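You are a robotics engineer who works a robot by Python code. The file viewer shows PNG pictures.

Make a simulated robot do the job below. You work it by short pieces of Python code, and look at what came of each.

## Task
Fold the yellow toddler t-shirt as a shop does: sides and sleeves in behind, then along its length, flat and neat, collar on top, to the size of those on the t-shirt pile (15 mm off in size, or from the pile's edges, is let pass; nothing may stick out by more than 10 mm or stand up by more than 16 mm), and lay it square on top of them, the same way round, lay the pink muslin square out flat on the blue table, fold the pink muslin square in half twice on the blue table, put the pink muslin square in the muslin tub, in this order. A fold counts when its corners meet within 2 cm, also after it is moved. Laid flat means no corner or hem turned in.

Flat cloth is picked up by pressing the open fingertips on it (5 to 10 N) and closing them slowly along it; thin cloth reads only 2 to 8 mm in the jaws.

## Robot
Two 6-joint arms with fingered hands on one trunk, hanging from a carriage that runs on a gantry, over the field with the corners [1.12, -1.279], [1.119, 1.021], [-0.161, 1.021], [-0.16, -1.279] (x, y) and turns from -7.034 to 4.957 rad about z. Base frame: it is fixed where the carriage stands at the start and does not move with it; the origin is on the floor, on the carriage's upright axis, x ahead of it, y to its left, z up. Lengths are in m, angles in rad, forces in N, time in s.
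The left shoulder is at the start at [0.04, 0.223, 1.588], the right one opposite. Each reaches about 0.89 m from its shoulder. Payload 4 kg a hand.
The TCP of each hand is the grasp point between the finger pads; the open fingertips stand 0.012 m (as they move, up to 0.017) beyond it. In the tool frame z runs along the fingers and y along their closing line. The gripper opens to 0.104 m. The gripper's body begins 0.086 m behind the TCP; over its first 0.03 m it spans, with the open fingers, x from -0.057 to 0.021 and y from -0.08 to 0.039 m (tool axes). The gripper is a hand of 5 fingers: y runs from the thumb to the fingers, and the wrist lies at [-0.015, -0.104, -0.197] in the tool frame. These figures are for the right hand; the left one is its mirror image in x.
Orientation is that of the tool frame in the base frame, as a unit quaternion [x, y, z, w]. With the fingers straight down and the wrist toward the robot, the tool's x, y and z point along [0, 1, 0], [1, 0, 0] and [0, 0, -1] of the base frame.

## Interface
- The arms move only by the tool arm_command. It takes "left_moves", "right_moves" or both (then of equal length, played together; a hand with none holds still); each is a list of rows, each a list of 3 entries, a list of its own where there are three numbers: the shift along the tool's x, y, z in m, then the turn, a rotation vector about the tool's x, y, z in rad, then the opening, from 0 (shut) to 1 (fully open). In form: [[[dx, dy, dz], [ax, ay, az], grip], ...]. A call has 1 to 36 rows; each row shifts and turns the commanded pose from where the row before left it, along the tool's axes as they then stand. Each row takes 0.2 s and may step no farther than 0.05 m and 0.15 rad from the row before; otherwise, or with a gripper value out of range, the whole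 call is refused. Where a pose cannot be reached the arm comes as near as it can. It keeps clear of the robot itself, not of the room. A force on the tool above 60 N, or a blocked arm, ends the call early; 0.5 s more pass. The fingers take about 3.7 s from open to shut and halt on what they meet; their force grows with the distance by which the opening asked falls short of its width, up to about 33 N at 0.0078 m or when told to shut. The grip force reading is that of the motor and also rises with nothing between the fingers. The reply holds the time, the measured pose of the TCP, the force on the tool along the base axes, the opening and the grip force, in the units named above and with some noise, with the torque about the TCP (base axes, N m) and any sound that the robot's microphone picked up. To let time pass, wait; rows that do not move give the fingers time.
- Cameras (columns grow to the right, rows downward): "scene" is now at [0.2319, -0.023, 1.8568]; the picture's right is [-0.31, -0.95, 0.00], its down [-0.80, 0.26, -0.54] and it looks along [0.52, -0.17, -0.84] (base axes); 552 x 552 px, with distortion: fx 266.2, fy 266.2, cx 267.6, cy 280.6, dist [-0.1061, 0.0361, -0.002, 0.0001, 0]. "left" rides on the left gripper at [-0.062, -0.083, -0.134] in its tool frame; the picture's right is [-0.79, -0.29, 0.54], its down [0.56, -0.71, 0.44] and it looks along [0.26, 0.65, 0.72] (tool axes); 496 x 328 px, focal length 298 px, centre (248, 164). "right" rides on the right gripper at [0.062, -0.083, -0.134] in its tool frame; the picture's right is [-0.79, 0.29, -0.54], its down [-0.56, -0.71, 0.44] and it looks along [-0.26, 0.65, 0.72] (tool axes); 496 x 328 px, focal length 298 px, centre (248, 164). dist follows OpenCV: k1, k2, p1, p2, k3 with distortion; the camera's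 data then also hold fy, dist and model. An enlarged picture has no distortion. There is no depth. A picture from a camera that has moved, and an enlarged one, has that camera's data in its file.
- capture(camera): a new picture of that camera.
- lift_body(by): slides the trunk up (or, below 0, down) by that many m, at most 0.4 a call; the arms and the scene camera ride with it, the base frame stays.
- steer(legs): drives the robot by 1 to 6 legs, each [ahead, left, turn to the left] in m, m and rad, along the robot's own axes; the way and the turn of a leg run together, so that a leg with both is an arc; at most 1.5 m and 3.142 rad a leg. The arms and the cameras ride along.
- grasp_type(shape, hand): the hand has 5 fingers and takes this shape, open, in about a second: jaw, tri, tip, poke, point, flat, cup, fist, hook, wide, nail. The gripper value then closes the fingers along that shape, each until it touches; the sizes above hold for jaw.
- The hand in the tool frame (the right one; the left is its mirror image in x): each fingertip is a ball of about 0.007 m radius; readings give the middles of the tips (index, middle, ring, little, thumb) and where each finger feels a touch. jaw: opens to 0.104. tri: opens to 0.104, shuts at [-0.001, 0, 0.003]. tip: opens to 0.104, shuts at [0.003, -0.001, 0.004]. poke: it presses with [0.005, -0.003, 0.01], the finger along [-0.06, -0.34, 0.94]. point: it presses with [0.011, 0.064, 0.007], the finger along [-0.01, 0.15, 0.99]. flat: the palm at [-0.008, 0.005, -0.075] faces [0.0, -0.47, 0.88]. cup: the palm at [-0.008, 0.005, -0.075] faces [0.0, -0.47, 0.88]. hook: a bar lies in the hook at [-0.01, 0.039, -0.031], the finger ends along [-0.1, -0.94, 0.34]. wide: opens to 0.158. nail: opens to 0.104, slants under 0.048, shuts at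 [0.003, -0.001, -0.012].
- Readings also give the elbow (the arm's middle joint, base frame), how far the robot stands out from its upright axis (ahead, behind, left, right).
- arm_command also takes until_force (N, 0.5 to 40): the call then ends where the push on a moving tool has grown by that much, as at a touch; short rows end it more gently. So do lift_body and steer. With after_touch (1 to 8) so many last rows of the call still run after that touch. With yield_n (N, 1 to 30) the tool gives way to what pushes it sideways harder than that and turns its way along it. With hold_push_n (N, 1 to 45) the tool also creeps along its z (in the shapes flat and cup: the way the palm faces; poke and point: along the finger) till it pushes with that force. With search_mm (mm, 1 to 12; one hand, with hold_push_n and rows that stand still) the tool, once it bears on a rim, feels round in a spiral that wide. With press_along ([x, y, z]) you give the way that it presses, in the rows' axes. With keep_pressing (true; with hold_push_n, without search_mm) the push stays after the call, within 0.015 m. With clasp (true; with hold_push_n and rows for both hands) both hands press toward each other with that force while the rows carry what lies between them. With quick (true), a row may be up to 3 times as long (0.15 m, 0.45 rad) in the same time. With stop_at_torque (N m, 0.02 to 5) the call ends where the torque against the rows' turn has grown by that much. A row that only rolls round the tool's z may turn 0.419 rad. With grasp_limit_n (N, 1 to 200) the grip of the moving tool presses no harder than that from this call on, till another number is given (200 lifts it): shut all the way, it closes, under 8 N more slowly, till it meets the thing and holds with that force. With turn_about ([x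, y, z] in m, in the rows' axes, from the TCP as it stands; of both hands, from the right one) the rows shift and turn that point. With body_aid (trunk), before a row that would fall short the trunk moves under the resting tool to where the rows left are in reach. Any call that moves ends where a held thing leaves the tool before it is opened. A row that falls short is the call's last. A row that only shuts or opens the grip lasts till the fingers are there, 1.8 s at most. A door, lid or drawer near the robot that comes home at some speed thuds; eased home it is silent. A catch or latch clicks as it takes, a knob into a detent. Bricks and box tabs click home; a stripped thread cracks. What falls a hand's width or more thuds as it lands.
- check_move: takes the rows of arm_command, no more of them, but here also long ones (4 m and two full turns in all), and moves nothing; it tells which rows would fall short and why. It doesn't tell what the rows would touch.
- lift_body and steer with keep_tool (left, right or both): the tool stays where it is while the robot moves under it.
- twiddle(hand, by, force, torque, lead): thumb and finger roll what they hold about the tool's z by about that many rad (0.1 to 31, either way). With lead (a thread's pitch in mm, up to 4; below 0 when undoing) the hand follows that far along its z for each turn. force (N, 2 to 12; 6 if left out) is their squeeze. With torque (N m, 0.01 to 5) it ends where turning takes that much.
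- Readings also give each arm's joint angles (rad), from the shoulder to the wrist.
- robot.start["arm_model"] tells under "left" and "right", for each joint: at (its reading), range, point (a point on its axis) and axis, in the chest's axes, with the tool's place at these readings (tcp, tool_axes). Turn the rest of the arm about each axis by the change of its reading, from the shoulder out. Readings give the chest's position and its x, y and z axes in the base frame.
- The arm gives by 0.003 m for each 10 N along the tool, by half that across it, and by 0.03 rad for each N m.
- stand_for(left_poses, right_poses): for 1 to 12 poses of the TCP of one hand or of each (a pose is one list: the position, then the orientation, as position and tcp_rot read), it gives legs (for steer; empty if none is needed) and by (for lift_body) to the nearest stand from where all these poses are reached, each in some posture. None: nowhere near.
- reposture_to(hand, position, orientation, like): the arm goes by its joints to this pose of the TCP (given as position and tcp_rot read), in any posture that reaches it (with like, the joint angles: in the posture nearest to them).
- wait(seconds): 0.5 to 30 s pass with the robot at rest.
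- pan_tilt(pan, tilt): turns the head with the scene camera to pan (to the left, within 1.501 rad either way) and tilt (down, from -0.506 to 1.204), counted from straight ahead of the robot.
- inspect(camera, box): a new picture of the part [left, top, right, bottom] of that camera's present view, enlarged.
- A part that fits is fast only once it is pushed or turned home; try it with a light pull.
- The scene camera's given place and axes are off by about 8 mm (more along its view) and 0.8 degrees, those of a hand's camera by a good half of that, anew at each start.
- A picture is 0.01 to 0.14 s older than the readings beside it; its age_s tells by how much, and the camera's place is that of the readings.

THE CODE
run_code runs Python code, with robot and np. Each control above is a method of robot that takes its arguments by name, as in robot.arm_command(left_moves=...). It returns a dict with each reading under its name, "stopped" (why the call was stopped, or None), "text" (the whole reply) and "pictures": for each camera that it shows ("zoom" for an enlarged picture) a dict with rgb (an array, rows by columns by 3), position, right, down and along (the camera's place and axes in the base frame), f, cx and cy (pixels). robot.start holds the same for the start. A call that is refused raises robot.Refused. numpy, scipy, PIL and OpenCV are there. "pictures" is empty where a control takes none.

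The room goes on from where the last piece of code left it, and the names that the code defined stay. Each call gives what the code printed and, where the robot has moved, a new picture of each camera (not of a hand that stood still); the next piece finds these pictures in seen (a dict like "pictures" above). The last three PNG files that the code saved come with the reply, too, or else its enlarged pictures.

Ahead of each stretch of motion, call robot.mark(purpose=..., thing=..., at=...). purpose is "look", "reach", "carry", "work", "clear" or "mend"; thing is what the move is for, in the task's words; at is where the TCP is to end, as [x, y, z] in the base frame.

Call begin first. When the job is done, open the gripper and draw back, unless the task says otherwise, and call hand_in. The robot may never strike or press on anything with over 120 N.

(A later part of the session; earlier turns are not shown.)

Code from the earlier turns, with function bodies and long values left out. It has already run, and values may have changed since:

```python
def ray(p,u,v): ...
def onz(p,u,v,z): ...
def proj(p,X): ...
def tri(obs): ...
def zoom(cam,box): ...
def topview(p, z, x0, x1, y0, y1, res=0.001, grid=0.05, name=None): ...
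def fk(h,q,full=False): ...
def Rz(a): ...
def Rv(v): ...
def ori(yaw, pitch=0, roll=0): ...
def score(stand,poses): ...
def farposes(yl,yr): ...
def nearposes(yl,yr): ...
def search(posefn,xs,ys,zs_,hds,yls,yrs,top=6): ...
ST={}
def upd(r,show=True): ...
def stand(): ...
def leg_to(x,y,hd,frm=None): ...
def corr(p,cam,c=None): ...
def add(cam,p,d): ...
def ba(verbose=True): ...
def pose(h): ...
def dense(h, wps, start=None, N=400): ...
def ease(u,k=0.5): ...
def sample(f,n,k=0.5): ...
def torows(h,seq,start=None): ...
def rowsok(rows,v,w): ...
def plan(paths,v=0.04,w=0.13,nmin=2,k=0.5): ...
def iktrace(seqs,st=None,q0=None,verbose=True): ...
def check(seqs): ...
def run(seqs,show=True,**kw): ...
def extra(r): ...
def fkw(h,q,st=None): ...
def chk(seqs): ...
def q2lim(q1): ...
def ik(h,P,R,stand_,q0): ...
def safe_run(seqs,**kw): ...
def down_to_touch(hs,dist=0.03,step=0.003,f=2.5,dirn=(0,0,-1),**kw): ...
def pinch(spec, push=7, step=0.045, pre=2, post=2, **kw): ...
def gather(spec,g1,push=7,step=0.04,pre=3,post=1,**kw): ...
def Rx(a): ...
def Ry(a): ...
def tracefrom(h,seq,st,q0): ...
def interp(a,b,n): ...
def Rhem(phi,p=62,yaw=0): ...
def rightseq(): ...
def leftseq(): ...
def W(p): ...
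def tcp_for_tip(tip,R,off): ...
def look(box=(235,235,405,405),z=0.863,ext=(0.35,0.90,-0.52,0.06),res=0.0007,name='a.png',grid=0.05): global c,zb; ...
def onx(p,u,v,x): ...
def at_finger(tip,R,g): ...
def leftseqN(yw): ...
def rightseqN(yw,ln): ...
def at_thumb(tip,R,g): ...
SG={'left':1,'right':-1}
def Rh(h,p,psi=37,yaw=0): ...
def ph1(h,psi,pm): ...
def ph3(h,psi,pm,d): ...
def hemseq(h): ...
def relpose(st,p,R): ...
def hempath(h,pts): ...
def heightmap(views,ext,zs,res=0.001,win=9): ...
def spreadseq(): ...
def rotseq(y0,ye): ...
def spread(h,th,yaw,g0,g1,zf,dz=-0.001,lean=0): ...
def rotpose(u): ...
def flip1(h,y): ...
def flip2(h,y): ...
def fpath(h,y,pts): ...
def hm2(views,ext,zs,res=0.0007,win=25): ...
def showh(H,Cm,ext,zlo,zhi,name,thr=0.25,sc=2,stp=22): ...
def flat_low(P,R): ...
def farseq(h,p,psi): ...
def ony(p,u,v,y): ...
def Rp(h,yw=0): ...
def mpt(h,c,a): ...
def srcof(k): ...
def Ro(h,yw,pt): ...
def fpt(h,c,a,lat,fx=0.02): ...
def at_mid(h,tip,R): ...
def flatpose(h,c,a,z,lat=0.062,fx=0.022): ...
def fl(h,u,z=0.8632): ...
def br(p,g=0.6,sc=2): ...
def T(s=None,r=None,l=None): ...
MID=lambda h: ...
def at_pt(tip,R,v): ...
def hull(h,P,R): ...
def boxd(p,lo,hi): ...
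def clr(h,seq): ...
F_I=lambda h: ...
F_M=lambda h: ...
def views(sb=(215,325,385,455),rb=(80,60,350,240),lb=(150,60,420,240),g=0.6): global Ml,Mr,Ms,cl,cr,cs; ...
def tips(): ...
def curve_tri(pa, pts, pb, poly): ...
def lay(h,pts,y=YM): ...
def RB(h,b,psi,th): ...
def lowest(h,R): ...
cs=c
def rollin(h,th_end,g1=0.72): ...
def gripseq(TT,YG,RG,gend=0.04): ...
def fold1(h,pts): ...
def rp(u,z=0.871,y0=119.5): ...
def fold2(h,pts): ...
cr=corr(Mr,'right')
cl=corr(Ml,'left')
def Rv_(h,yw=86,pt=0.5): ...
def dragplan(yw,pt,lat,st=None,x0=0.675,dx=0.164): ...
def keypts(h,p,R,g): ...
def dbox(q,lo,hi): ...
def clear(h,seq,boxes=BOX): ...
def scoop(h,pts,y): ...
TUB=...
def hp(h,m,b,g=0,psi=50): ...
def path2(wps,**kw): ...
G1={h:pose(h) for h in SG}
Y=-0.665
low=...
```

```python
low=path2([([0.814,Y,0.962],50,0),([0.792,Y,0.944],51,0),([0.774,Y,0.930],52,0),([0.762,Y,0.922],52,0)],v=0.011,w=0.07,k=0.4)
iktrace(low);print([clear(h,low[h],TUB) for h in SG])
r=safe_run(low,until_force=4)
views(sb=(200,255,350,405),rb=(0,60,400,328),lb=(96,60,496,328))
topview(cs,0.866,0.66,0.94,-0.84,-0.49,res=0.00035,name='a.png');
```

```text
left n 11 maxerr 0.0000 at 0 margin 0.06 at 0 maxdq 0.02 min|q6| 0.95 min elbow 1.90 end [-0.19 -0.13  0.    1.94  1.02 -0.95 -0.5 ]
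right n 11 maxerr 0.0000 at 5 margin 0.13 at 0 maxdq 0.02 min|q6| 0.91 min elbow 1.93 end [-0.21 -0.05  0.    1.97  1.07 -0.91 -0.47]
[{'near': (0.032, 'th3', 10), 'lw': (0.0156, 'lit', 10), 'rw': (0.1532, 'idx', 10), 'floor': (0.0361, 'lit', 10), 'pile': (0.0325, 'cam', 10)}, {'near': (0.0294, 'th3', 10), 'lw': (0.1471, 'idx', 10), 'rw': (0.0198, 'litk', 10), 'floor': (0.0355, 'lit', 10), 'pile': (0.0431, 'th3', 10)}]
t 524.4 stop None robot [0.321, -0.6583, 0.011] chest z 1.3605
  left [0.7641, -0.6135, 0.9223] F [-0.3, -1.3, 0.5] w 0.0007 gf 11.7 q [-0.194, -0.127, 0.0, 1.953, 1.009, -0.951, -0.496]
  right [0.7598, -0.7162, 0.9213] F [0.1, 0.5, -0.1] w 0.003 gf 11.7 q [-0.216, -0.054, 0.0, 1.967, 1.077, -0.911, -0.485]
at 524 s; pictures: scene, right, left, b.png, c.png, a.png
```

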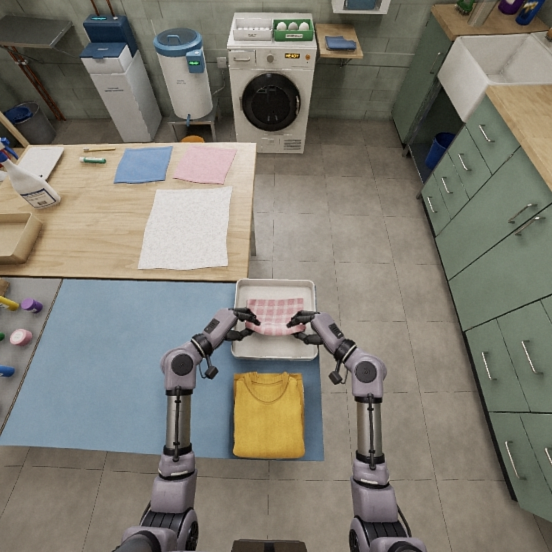

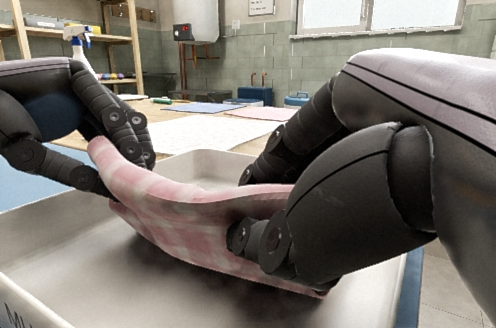

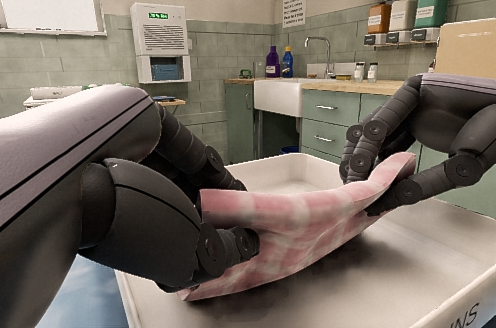

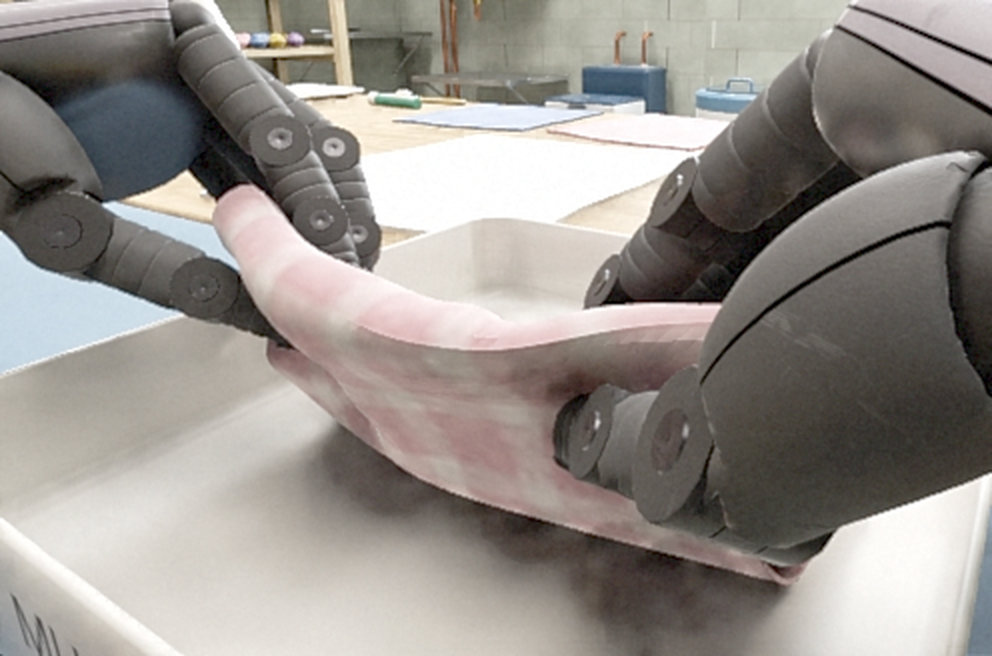

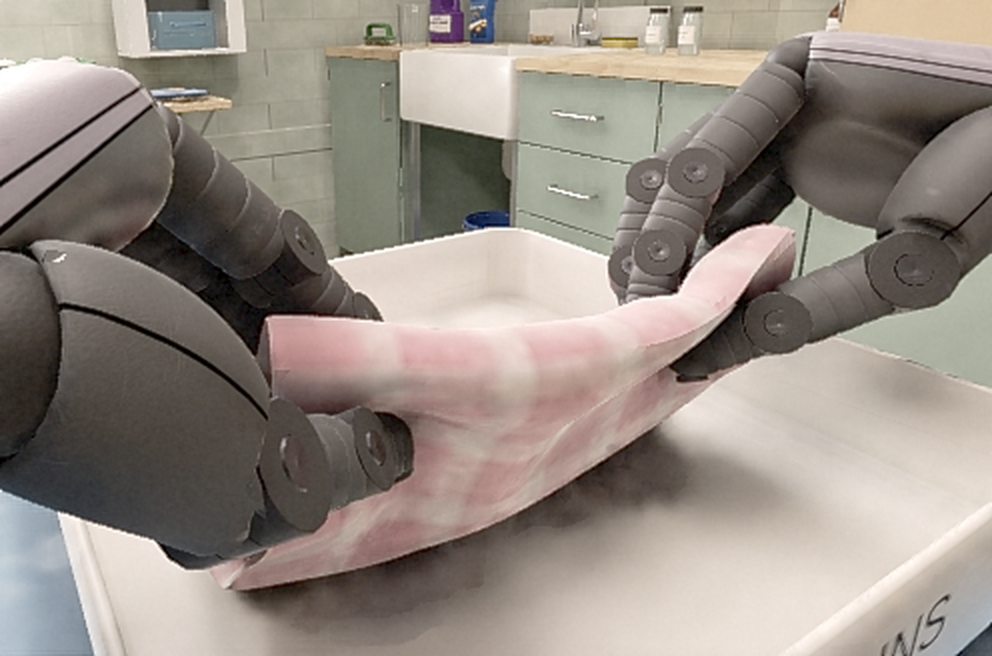

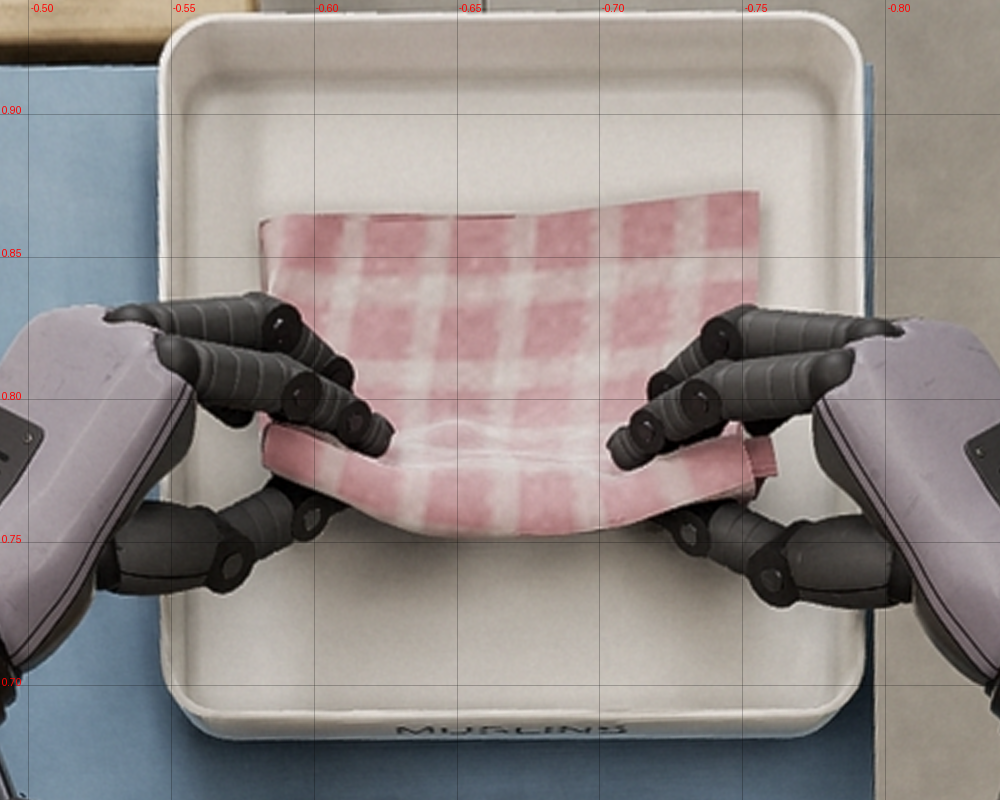

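```python
def relseq(h):
    s=[]
    for x,z in [(0.763,0.919),(0.765,0.915),(0.766,0.913),(0.767,0.912)]: s.append(hp(h,[x,Y,z],52,0))
    for g in [0.04,0.09,0.14,0.19,0.24,0.29,0.34,0.39]: s.append(hp(h,[0.767,Y,0.912],52,g))
    D={'left':0.046,'right':0.056}[h]
    for u,dz,g in [(0.06,0.001,0.44),(0.18,0.003,0.48),(0.34,0.006,0.5),(0.52,0.010,0.5),(0.70,0.014,0.5),(0.87,0.019,0.5),(1.0,0.025,0.5),(1.12,0.034,0.5),(1.22,0.045,0.5),(1.28,0.054,0.5)]:
        p,R,_=hp(h,[0.767,Y,0.912+dz],52);s.append((p+[0,SG[h]*D*u,0],R,g))
    return s
rel={h:relseq(h) for h in SG};iktrace(rel)
for h in SG:
    print(h)
    for i,q in enumerate(rel[h]):
        c_=clear(h,[q],TUB);print(i,round(q[2],2),keypts(h,*q)['thumb'][0].round(3),{k:v[:2] for k,v in c_.items() if v[0]<0.02})
```

```text
left n 22 maxerr 0.0000 at 2 margin 0.07 at 0 maxdq 0.04 min|q6| 0.92 min elbow 1.90 end [-0.18  0.09  0.    2.06  1.1  -0.94 -0.31]
right n 22 maxerr 0.0000 at 0 margin 0.14 at 0 maxdq 0.04 min|q6| 0.84 min elbow 1.93 end [-0.22  0.24  0.    2.08  1.21 -0.84 -0.28]
left
0 0 [ 0.76  -0.615  0.914] {'lw': (0.0156, 'lit')}
1 0 [ 0.762 -0.615  0.91 ] {'lw': (0.0134, 'litk')}
2 0 [ 0.763 -0.615  0.908] {'lw': (0.0114, 'litk')}
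3 0 [ 0.764 -0.615  0.907] {'lw': (0.0104, 'litk')}
4 0.04 [ 0.762 -0.614  0.906] {'lw': (0.0106, 'litk')}
5 0.09 [ 0.76  -0.614  0.905] {'lw': (0.0108, 'litk')}
6 0.14 [ 0.758 -0.613  0.904] {'lw': (0.0111, 'litk')}
7 0.19 [ 0.755 -0.613  0.902] {'lw': (0.0113, 'litk')}
8 0.24 [ 0.753 -0.612  0.901] {'lw': (0.0115, 'litk')}
9 0.29 [ 0.751 -0.612  0.9  ] {'lw': (0.0118, 'litk')}
10 0.34 [ 0.749 -0.611  0.899] {'lw': (0.012, 'litk')}
11 0.39 [ 0.747 -0.611  0.897] {'lw': (0.0122, 'litk')}
12 0.44 [ 0.744 -0.608  0.897] {'lw': (0.0118, 'lit')}
13 0.48 [ 0.742 -0.602  0.898] {'lw': (0.0063, 'lit')}
14 0.5 [ 0.742 -0.594  0.901] {'lw': (0.0006, 'lit')}
15 0.5 [ 0.742 -0.586  0.905] {'lw': (0.0019, 'lit')}
16 0.5 [ 0.742 -0.578  0.909] {'lw': (0.0075, 'th2')}
17 0.5 [ 0.742 -0.57   0.914] {'lw': (0.009, 'thumb')}
18 0.5 [ 0.742 -0.564  0.92 ] {'lw': (0.0077, 'thumb')}
19 0.5 [ 0.742 -0.558  0.929] {'lw': (0.014, 'thumb')}
20 0.5 [ 0.742 -0.554  0.94 ] {}
21 0.5 [ 0.742 -0.551  0.949] {}
right
0 0 [ 0.755 -0.715  0.913] {'rw': (0.0168, 'litk')}
1 0 [ 0.757 -0.715  0.909] {'rw': (0.0128, 'litk')}
2 0 [ 0.758 -0.715  0.907] {'rw': (0.0108, 'litk')}
3 0 [ 0.759 -0.715  0.906] {'rw': (0.0098, 'litk')}
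4 0.04 [ 0.757 -0.716  0.905] {'rw': (0.01, 'litk')}
5 0.09 [ 0.755 -0.716  0.904] {'rw': (0.0102, 'litk')}
6 0.14 [ 0.753 -0.717  0.903] {'rw': (0.0105, 'litk')}
7 0.19 [ 0.751 -0.717  0.902] {'rw': (0.0107, 'litk')}
8 0.24 [ 0.748 -0.718  0.901] {'rw': (0.011, 'litk')}
9 0.29 [ 0.746 -0.718  0.899] {'near': (0.0193, 'th3'), 'rw': (0.0112, 'litk')}
10 0.34 [ 0.744 -0.719  0.898] {'near': (0.0187, 'th3'), 'rw': (0.0115, 'litk')}
11 0.39 [ 0.742 -0.719  0.897] {'near': (0.018, 'th3'), 'rw': (0.0117, 'litk')}
12 0.44 [ 0.739 -0.723  0.897] {'near': (0.0182, 'th3'), 'rw': (0.0129, 'litk')}
13 0.48 [ 0.738 -0.73   0.898] {'near': (0.0199, 'th3'), 'rw': (0.0104, 'lit')}
14 0.5 [ 0.737 -0.739  0.9  ] {'rw': (0.0024, 'lit')}
15 0.5 [ 0.737 -0.749  0.904] {'rw': (0.0013, 'lit')}
16 0.5 [ 0.737 -0.759  0.908] {'rw': (0.0069, 'th2')}
17 0.5 [ 0.737 -0.769  0.913] {'rw': (0.0062, 'thumb')}
18 0.5 [ 0.737 -0.776  0.919] {'rw': (0.0051, 'thumb')}
19 0.5 [ 0.737 -0.783  0.928] {'rw': (0.0131, 'thumb')}
20 0.5 [ 0.737 -0.788  0.939] {}
21 0.5 [ 0.737 -0.792  0.948] {}
at 524 s; pictures: none, as the robot has not moved
```

```python
r=safe_run({h:rel[h][:4] for h in SG},until_force=3)
if not r['stopped']:
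    robot.mark(purpose='clear',thing='pink muslin square',at=[0.765,-0.79,0.97])
    r=safe_run({h:rel[h][4:12] for h in SG})
tips()
views(sb=(200,255,350,405),rb=(0,60,400,328),lb=(96,60,496,328))
topview(cs,0.866,0.66,0.94,-0.84,-0.49,res=0.00035,name='a.png');
```

```text
t 525.7 stop None robot [0.321, -0.6583, 0.011] chest z 1.3605
  left [0.769, -0.6139, 0.9124] F [-0.5, -1.2, 0.4] w 0.0007 gf 12.1 q [-0.173, -0.108, 0.0, 1.901, 1.054, -0.935, -0.527]
  right [0.7639, -0.7161, 0.9118] F [-0.1, 0.4, 0.0] w 0.003 gf 11.7 q [-0.201, -0.051, 0.0, 1.929, 1.091, -0.902, -0.499]
t 528.9 stop None robot [0.321, -0.6583, 0.011] chest z 1.3605
  left [0.7701, -0.6138, 0.9124] F [-0.6, -1.0, 0.4] w 0.0396 gf 0.0 q [-0.175, -0.113, 0.0, 1.902, 1.047, -0.929, -0.524]
  right [0.765, -0.7162, 0.9117] F [-0.2, 0.4, -0.2] w 0.0391 gf 0.0 q [-0.199, -0.052, 0.0, 1.929, 1.086, -0.901, -0.51]
left [[0.7906, -0.6275, 0.9273], [0.7986, -0.6145, 0.9171], [0.8069, -0.601, 0.9097], [0.8152, -0.5784, 0.9046], [0.7465, -0.6112, 0.897]]
right [[0.7853, -0.7031, 0.9271], [0.7954, -0.7147, 0.9155], [0.8017, -0.7283, 0.9074], [0.8099, -0.7515, 0.9039], [0.7419, -0.7199, 0.8967]]
at 529 s; pictures: scene, right, left, b.png, c.png, a.png
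```

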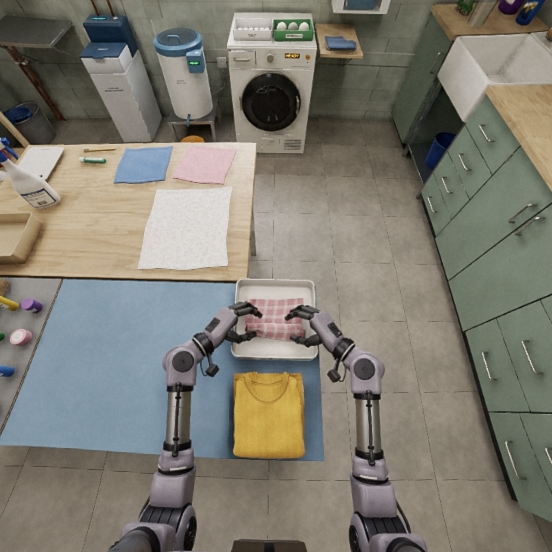

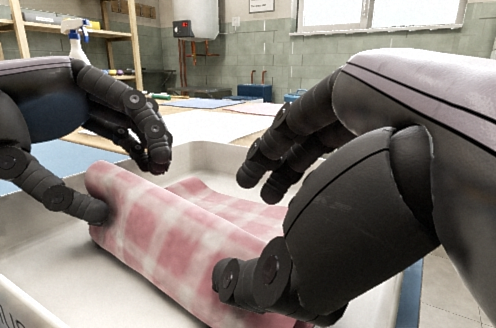

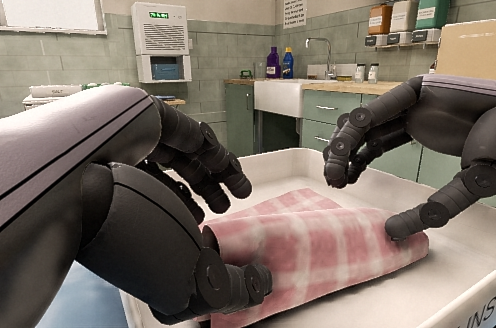

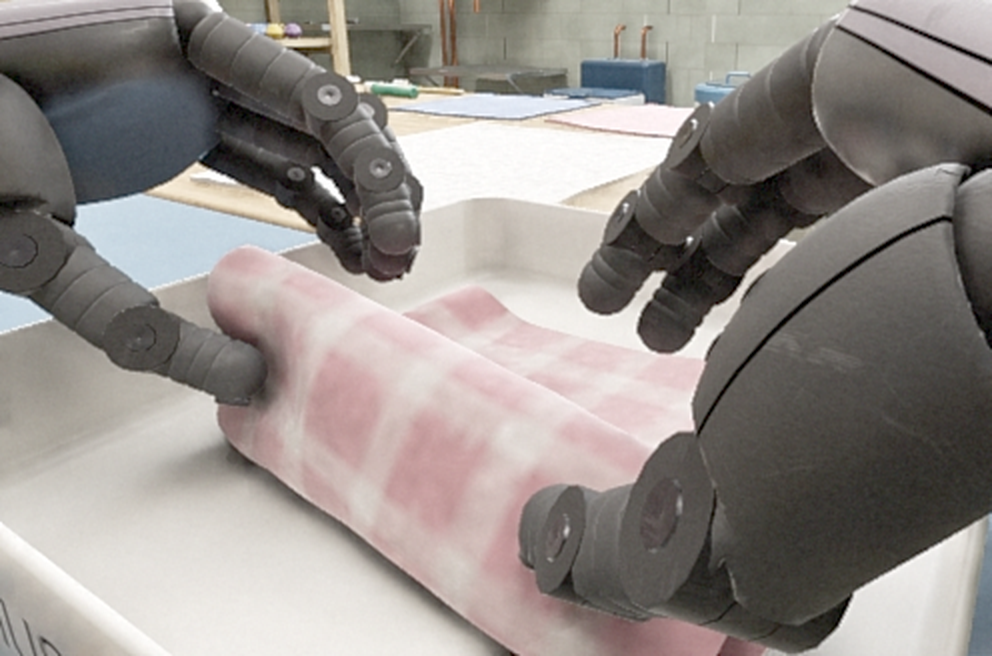

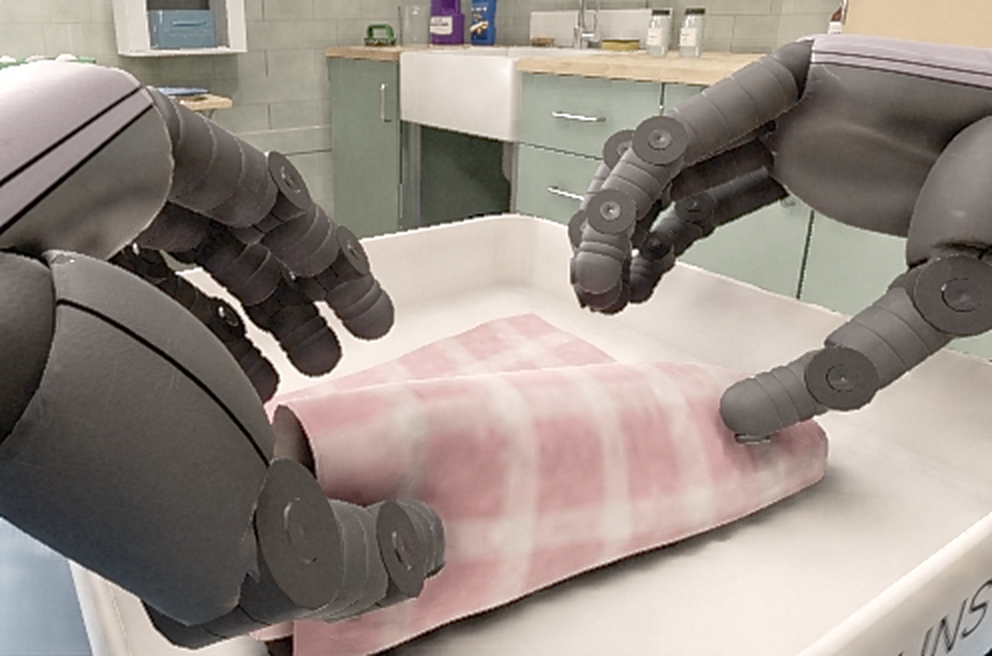

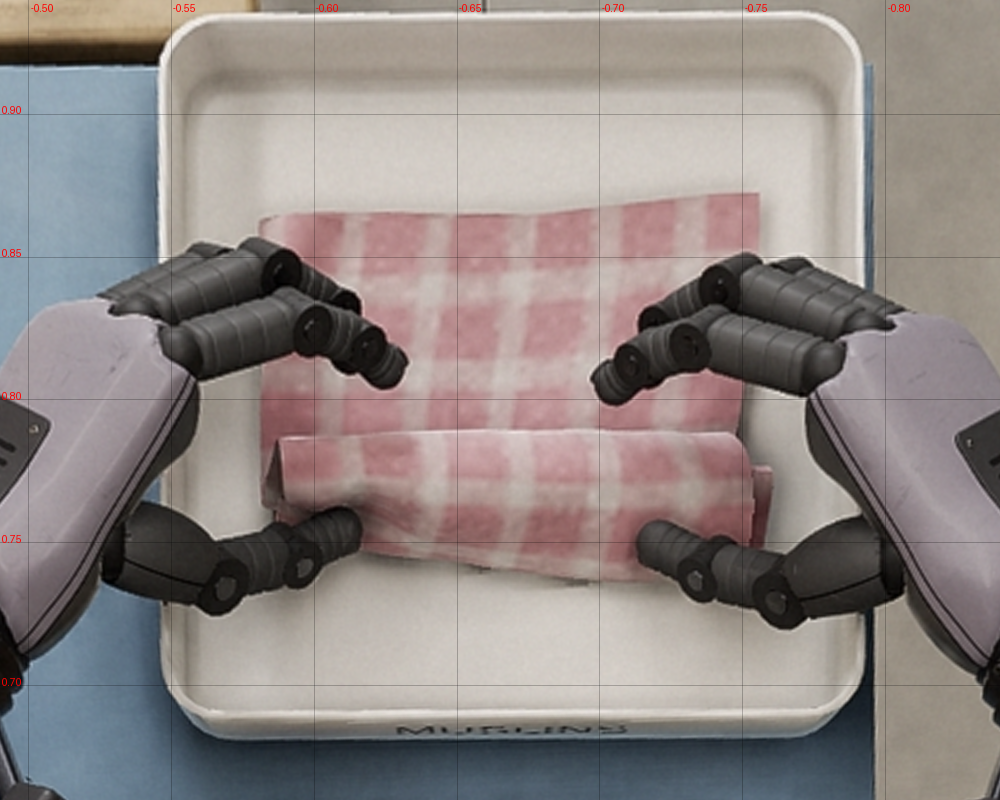

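```python
views(sb=(230,290,320,380),rb=(50,110,350,328),lb=(160,130,460,328),g=0.8)
```

```text
at 529 s; pictures: a.png, b.png, c.png
```

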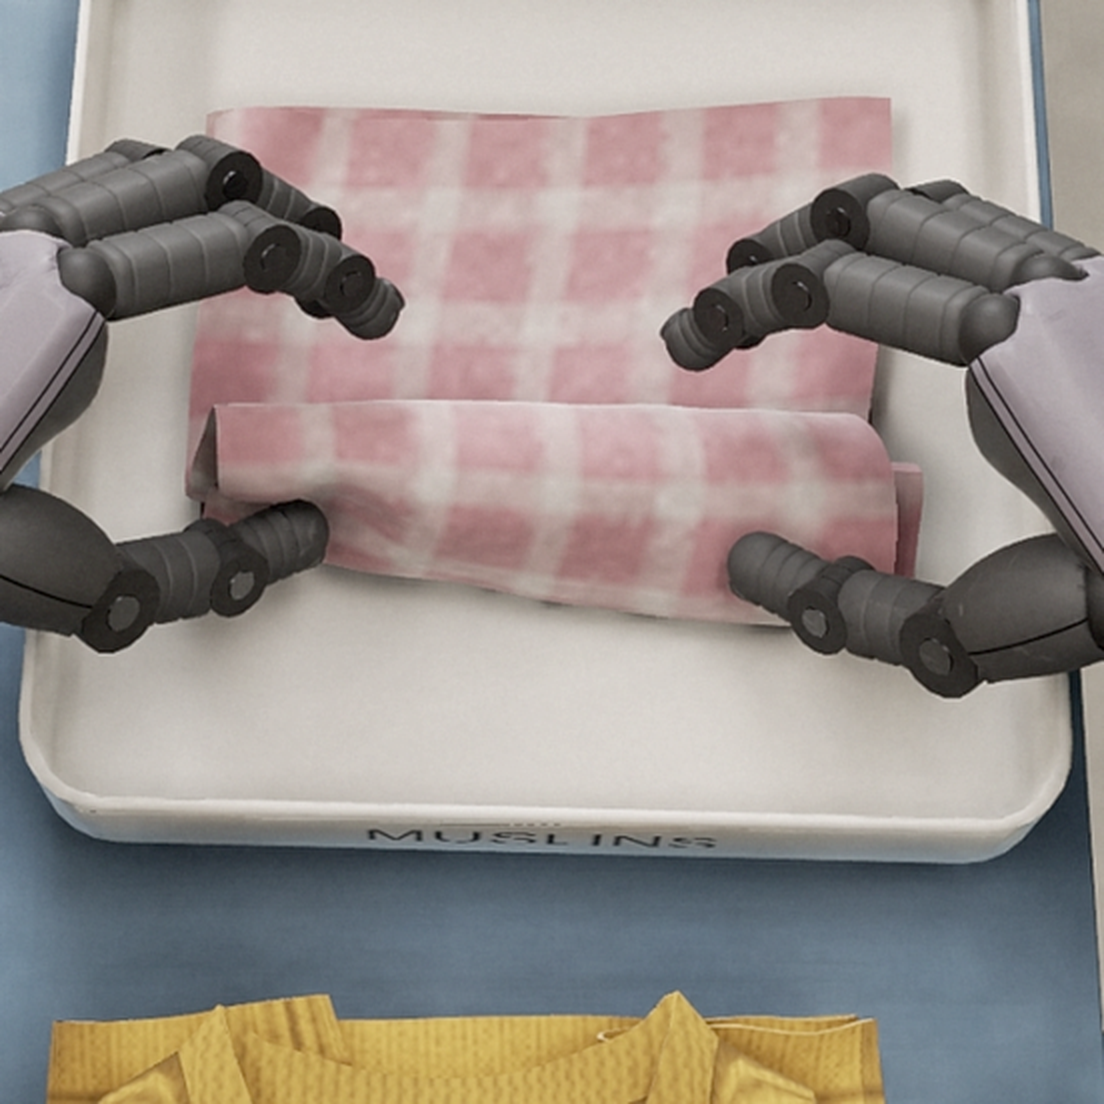

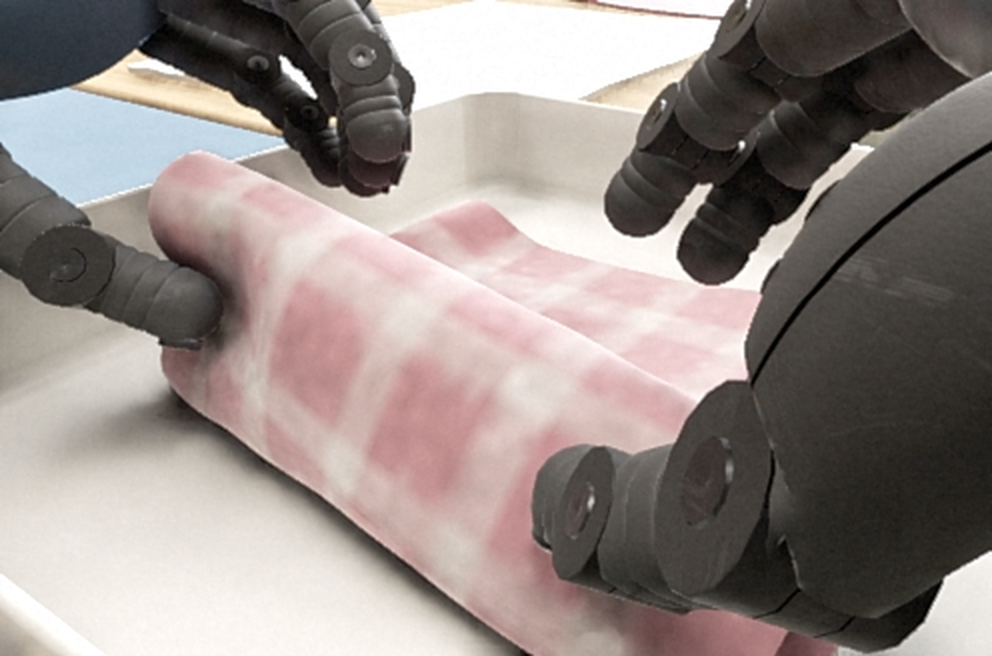

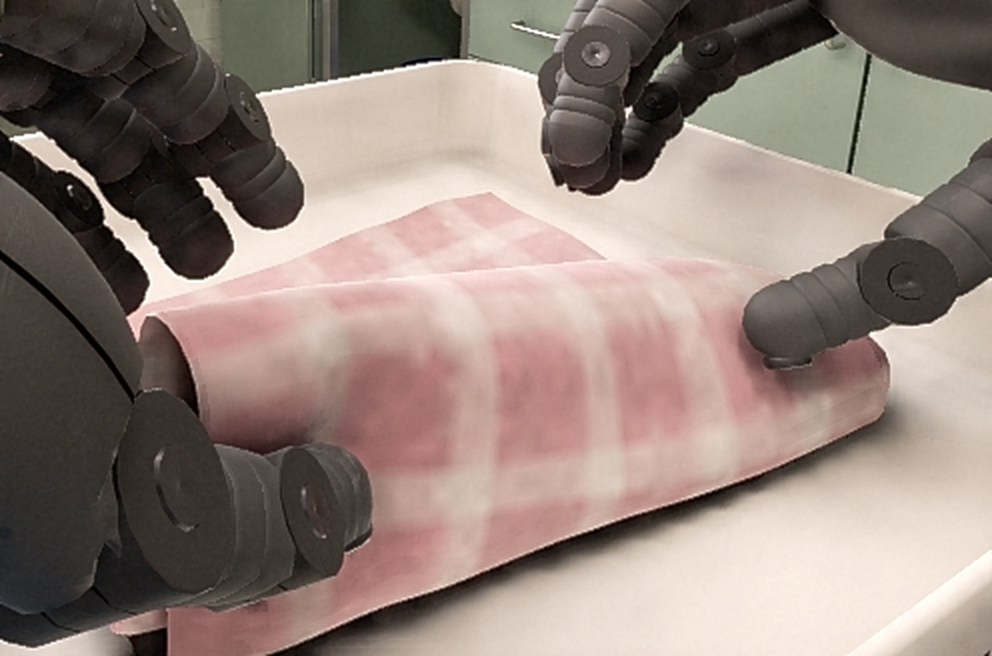

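```python
print('left top',T(s=(215,405),l=(150,315)),T(s=(215,405),r=(205,152)))
print('left back',T(s=(217,500),l=(200,410)))
print('x2',T(s=(435,455),l=(445,315),r=(310,255)))
print('x3',T(s=(555,478),l=(555,295),r=(405,300)))
print('x4',T(s=(680,497),l=(645,283),r=(520,385)))
print('low2',T(s=(430,570),l=(480,485)),'low3',T(s=(545,590),l=(607,460)),'low4',T(s=(672,605),l=(720,440)))
# tangent planes: top silhouette from scene and from the hand cameras, in x-z sections
def sect(c_,pts,y):
    # rays through silhouette points; returns line (origin,dir) in the plane y
    Ps=[]
    o=np.array(c_['position'])
    return o,[ray(c_,u/2,v/2)[1] for u,v in pts]
for nm,c_,pts in [('scene top',cs,[(300,402),(430,400),(550,404),(680,408),(800,412),(860,416)]),('scene bottom',cs,[(330,565),(430,580),(550,603),(680,622),(780,626)])]:
    print(nm,[[onz(c_,u/2,v/2,z).round(3).tolist()[:2] for u,v in pts] for z in (0.875,0.895,0.91)])
for nm,c_,pts in [('left cam top',cl,[(200,308),(300,285),(430,275),(560,263),(680,258),(750,265)]),('right cam top',cr,[(205,152),(300,192),(400,245),(500,293),(600,345),(690,400)])]:
    for x in (0.755,0.765,0.775):
        print(nm,x,[onx(c_,u/2,v/2,x).round(3).tolist()[1:] for u,v in pts])
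```

```text
left top (array([ 0.7683, -0.5914,  0.9231]), array([0.0012, 0.0012])) (array([ 0.7679, -0.5928,  0.9235]), array([0.0005, 0.0005]))
left back (array([ 0.7489, -0.5916,  0.9172]), array([0.0027, 0.0027]))
x2 (array([ 0.7594, -0.6412,  0.9128]), array([0.0018, 0.0017, 0.0007]))
x3 (array([ 0.7579, -0.668 ,  0.9097]), array([0.0024, 0.0009, 0.0021]))
x4 (array([ 0.7577, -0.6963,  0.9023]), array([0.0037, 0.0018, 0.0043]))
low2 (array([ 0.7434, -0.64  ,  0.8875]), array([0.0034, 0.0034])) low3 (array([ 0.7406, -0.6674,  0.8833]), array([0.0032, 0.0032])) low4 (array([ 0.7394, -0.6979,  0.8767]), array([0.0028, 0.0028]))
scene top [[[0.784, -0.609], [0.786, -0.64], [0.785, -0.67], [0.785, -0.701], [0.785, -0.73], [0.785, -0.745]], [[0.778, -0.61], [0.779, -0.641], [0.779, -0.669], [0.779, -0.7], [0.779, -0.728], [0.778, -0.742]], [[0.773, -0.611], [0.774, -0.641], [0.774, -0.669], [0.774, -0.699], [0.774, -0.727], [0.773, -0.74]]]
scene bottom [[[0.744, -0.618], [0.741, -0.642], [0.737, -0.67], [0.733, -0.701], [0.733, -0.724]], [[0.739, -0.619], [0.736, -0.642], [0.732, -0.67], [0.728, -0.7], [0.728, -0.722]], [[0.735, -0.62], [0.732, -0.642], [0.728, -0.669], [0.724, -0.699], [0.724, -0.721]]]
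left cam top 0.755 [[-0.592, 0.93], [-0.609, 0.93], [-0.633, 0.925], [-0.662, 0.919], [-0.696, 0.911], [-0.719, 0.904]]
left cam top 0.765 [[-0.597, 0.924], [-0.615, 0.923], [-0.641, 0.918], [-0.673, 0.912], [-0.71, 0.904], [-0.735, 0.895]]
left cam top 0.775 [[-0.602, 0.918], [-0.621, 0.917], [-0.65, 0.911], [-0.684, 0.905], [-0.724, 0.896], [-0.751, 0.887]]
right cam top 0.755 [[-0.614, 0.931], [-0.643, 0.928], [-0.67, 0.923], [-0.693, 0.919], [-0.713, 0.916], [-0.73, 0.911]]
right cam top 0.765 [[-0.598, 0.925], [-0.63, 0.922], [-0.659, 0.917], [-0.684, 0.913], [-0.707, 0.909], [-0.725, 0.904]]
right cam top 0.775 [[-0.582, 0.92], [-0.617, 0.916], [-0.648, 0.91], [-0.676, 0.906], [-0.7, 0.902], [-0.72, 0.897]]
at 529 s; pictures: none, as the robot has not moved
```

```python
def wd(h):
    s=[];D={'left':0.046,'right':0.056}[h]
    for dx,dz,u,g in [(-0.002,0.002,0.02,0.42),(-0.006,0.006,0.10,0.45),(-0.010,0.012,0.24,0.47),(-0.014,0.018,0.41,0.48),(-0.017,0.023,0.60,0.48),(-0.019,0.028,0.78,0.48),(-0.020,0.033,0.95,0.48),(-0.02,0.040,1.10,0.48),(-0.02,0.048,1.22,0.48),(-0.02,0.054,1.28,0.48)]:
        p,R,_=hp(h,[0.767+dx,Y,0.912+dz],52);s.append((p+[0,SG[h]*D*u,0],R,g))
    return s
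rel={h:wd(h) for h in SG};iktrace(rel)
cl_=[clear(h,rel[h],TUB) for h in SG];print(cl_)
assert min(v[0] for c_ in cl_ for v in c_.values())>0.005
r=safe_run(rel);tips()
views(sb=(220,270,330,380),rb=(50,110,400,328),lb=(120,110,470,328),g=0.8)
```

```text
left n 10 maxerr 0.0000 at 8 margin 0.08 at 0 maxdq 0.03 min|q6| 0.92 min elbow 1.90 end [-0.24  0.1   0.    2.11  1.11 -0.93 -0.31]
right n 10 maxerr 0.0000 at 0 margin 0.15 at 0 maxdq 0.04 min|q6| 0.82 min elbow 1.93 end [-0.28  0.25  0.    2.13  1.22 -0.82 -0.28]
[{'near': (0.0213, 'th3', 0), 'lw': (0.0077, 'lit', 2), 'rw': (0.1492, 'idx', 0), 'floor': (0.0277, 'thumb', 0), 'pile': (0.0256, 'cam', 0)}, {'near': (0.0184, 'th3', 0), 'lw': (0.1434, 'idx', 0), 'rw': (0.0096, 'lit', 3), 'floor': (0.0271, 'thumb', 0), 'pile': (0.0411, 'cam', 0)}]
t 531.7 stop None robot [0.321, -0.6583, 0.011] chest z 1.3605
  left [0.7489, -0.5548, 0.9661] F [-0.3, -1.0, 0.2] w 0.0492 gf 0.0 q [-0.246, 0.103, 0.0, 2.121, 1.114, -0.916, -0.309]
  right [0.7446, -0.788, 0.9656] F [0.0, 0.4, -0.2] w 0.0483 gf 0.0 q [-0.283, 0.246, 0.0, 2.131, 1.204, -0.819, -0.276]
left [[0.7738, -0.5688, 0.9835], [0.782, -0.5574, 0.9723], [0.7899, -0.5414, 0.9644], [0.7987, -0.5209, 0.9592], [0.7215, -0.5505, 0.9488]]
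right [[0.7696, -0.7736, 0.9829], [0.7774, -0.7853, 0.9716], [0.786, -0.8008, 0.9628], [0.7942, -0.8237, 0.9587], [0.7179, -0.7914, 0.9486]]
at 532 s; pictures: scene, right, left, a.png, b.png, c.png
```

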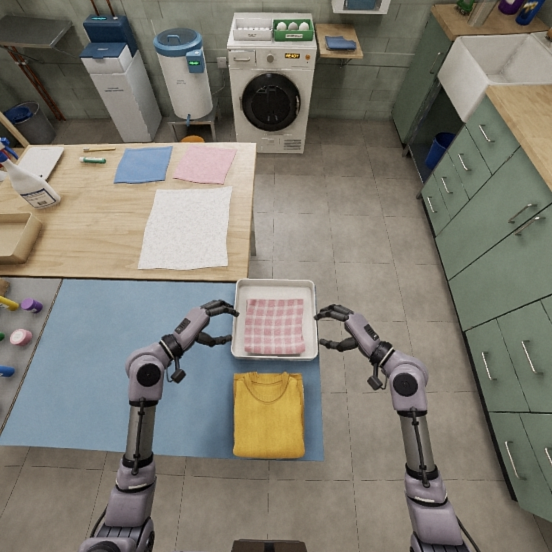

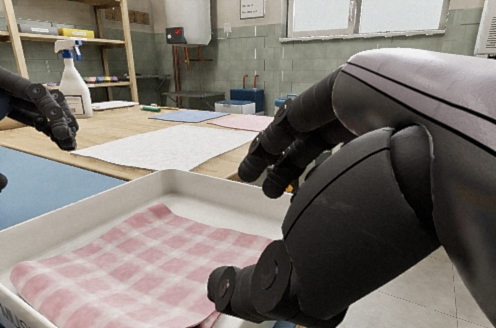

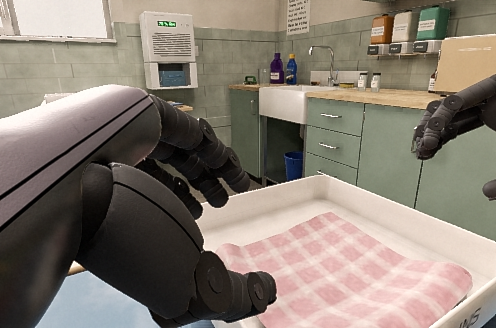

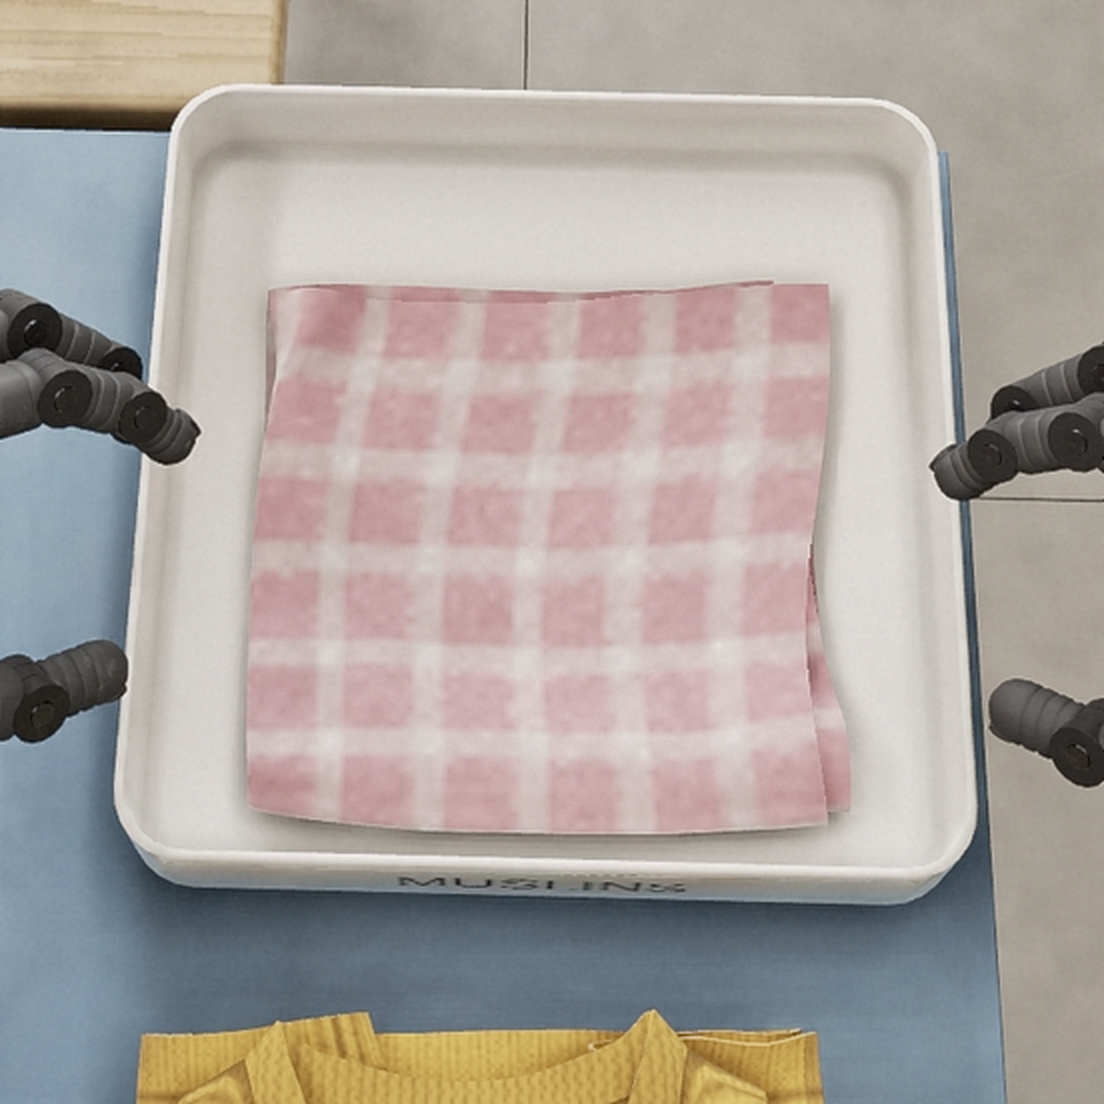

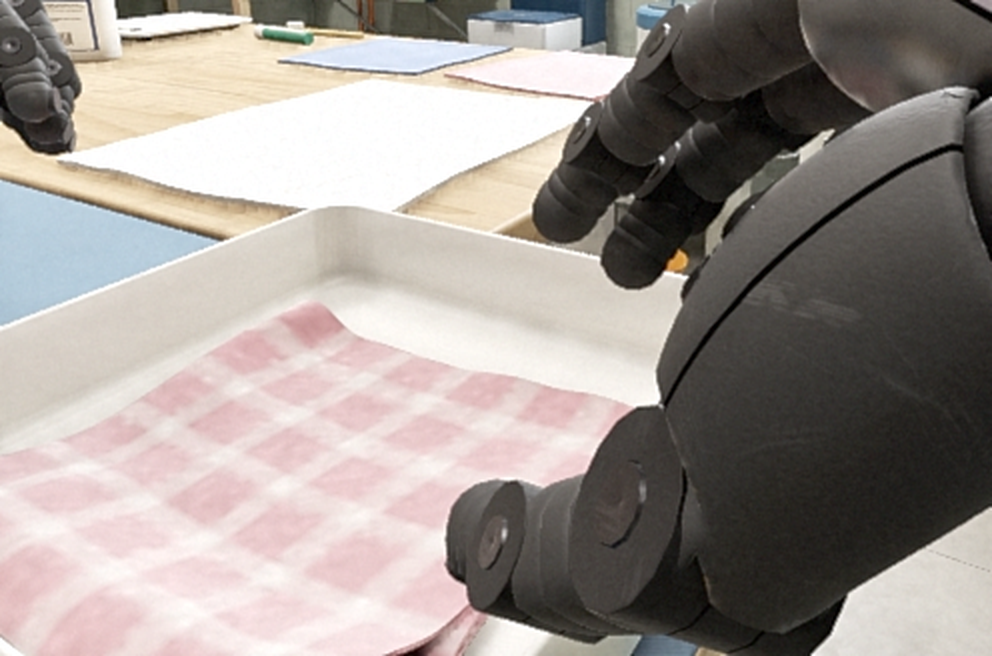

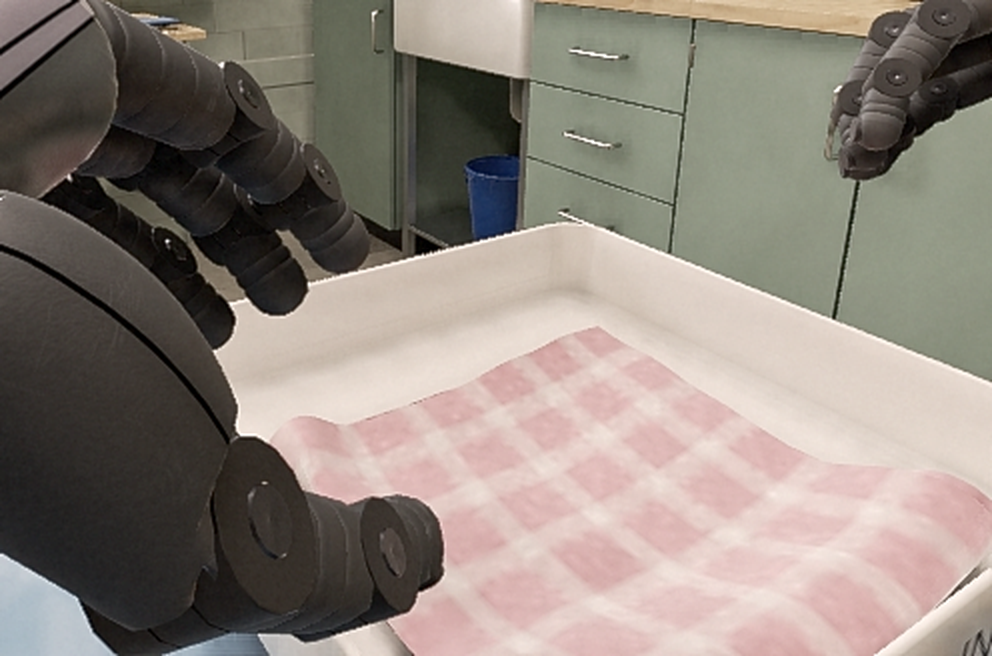

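```python
Z=zoom('scene',(272,282,320,330));cz=corr(Z,'scene');br(Z,1.0).save('a.png')
topview(cz,0.867,0.80,0.89,-0.78,-0.69,res=0.0001,grid=0.01,name='b.png')
Z2=zoom('left',(280,180,380,250));cz2=corr(Z2,'left');br(Z2,1.2).save('c.png')
```

```text
at 532 s; pictures: a.png, b.png, c.png
```

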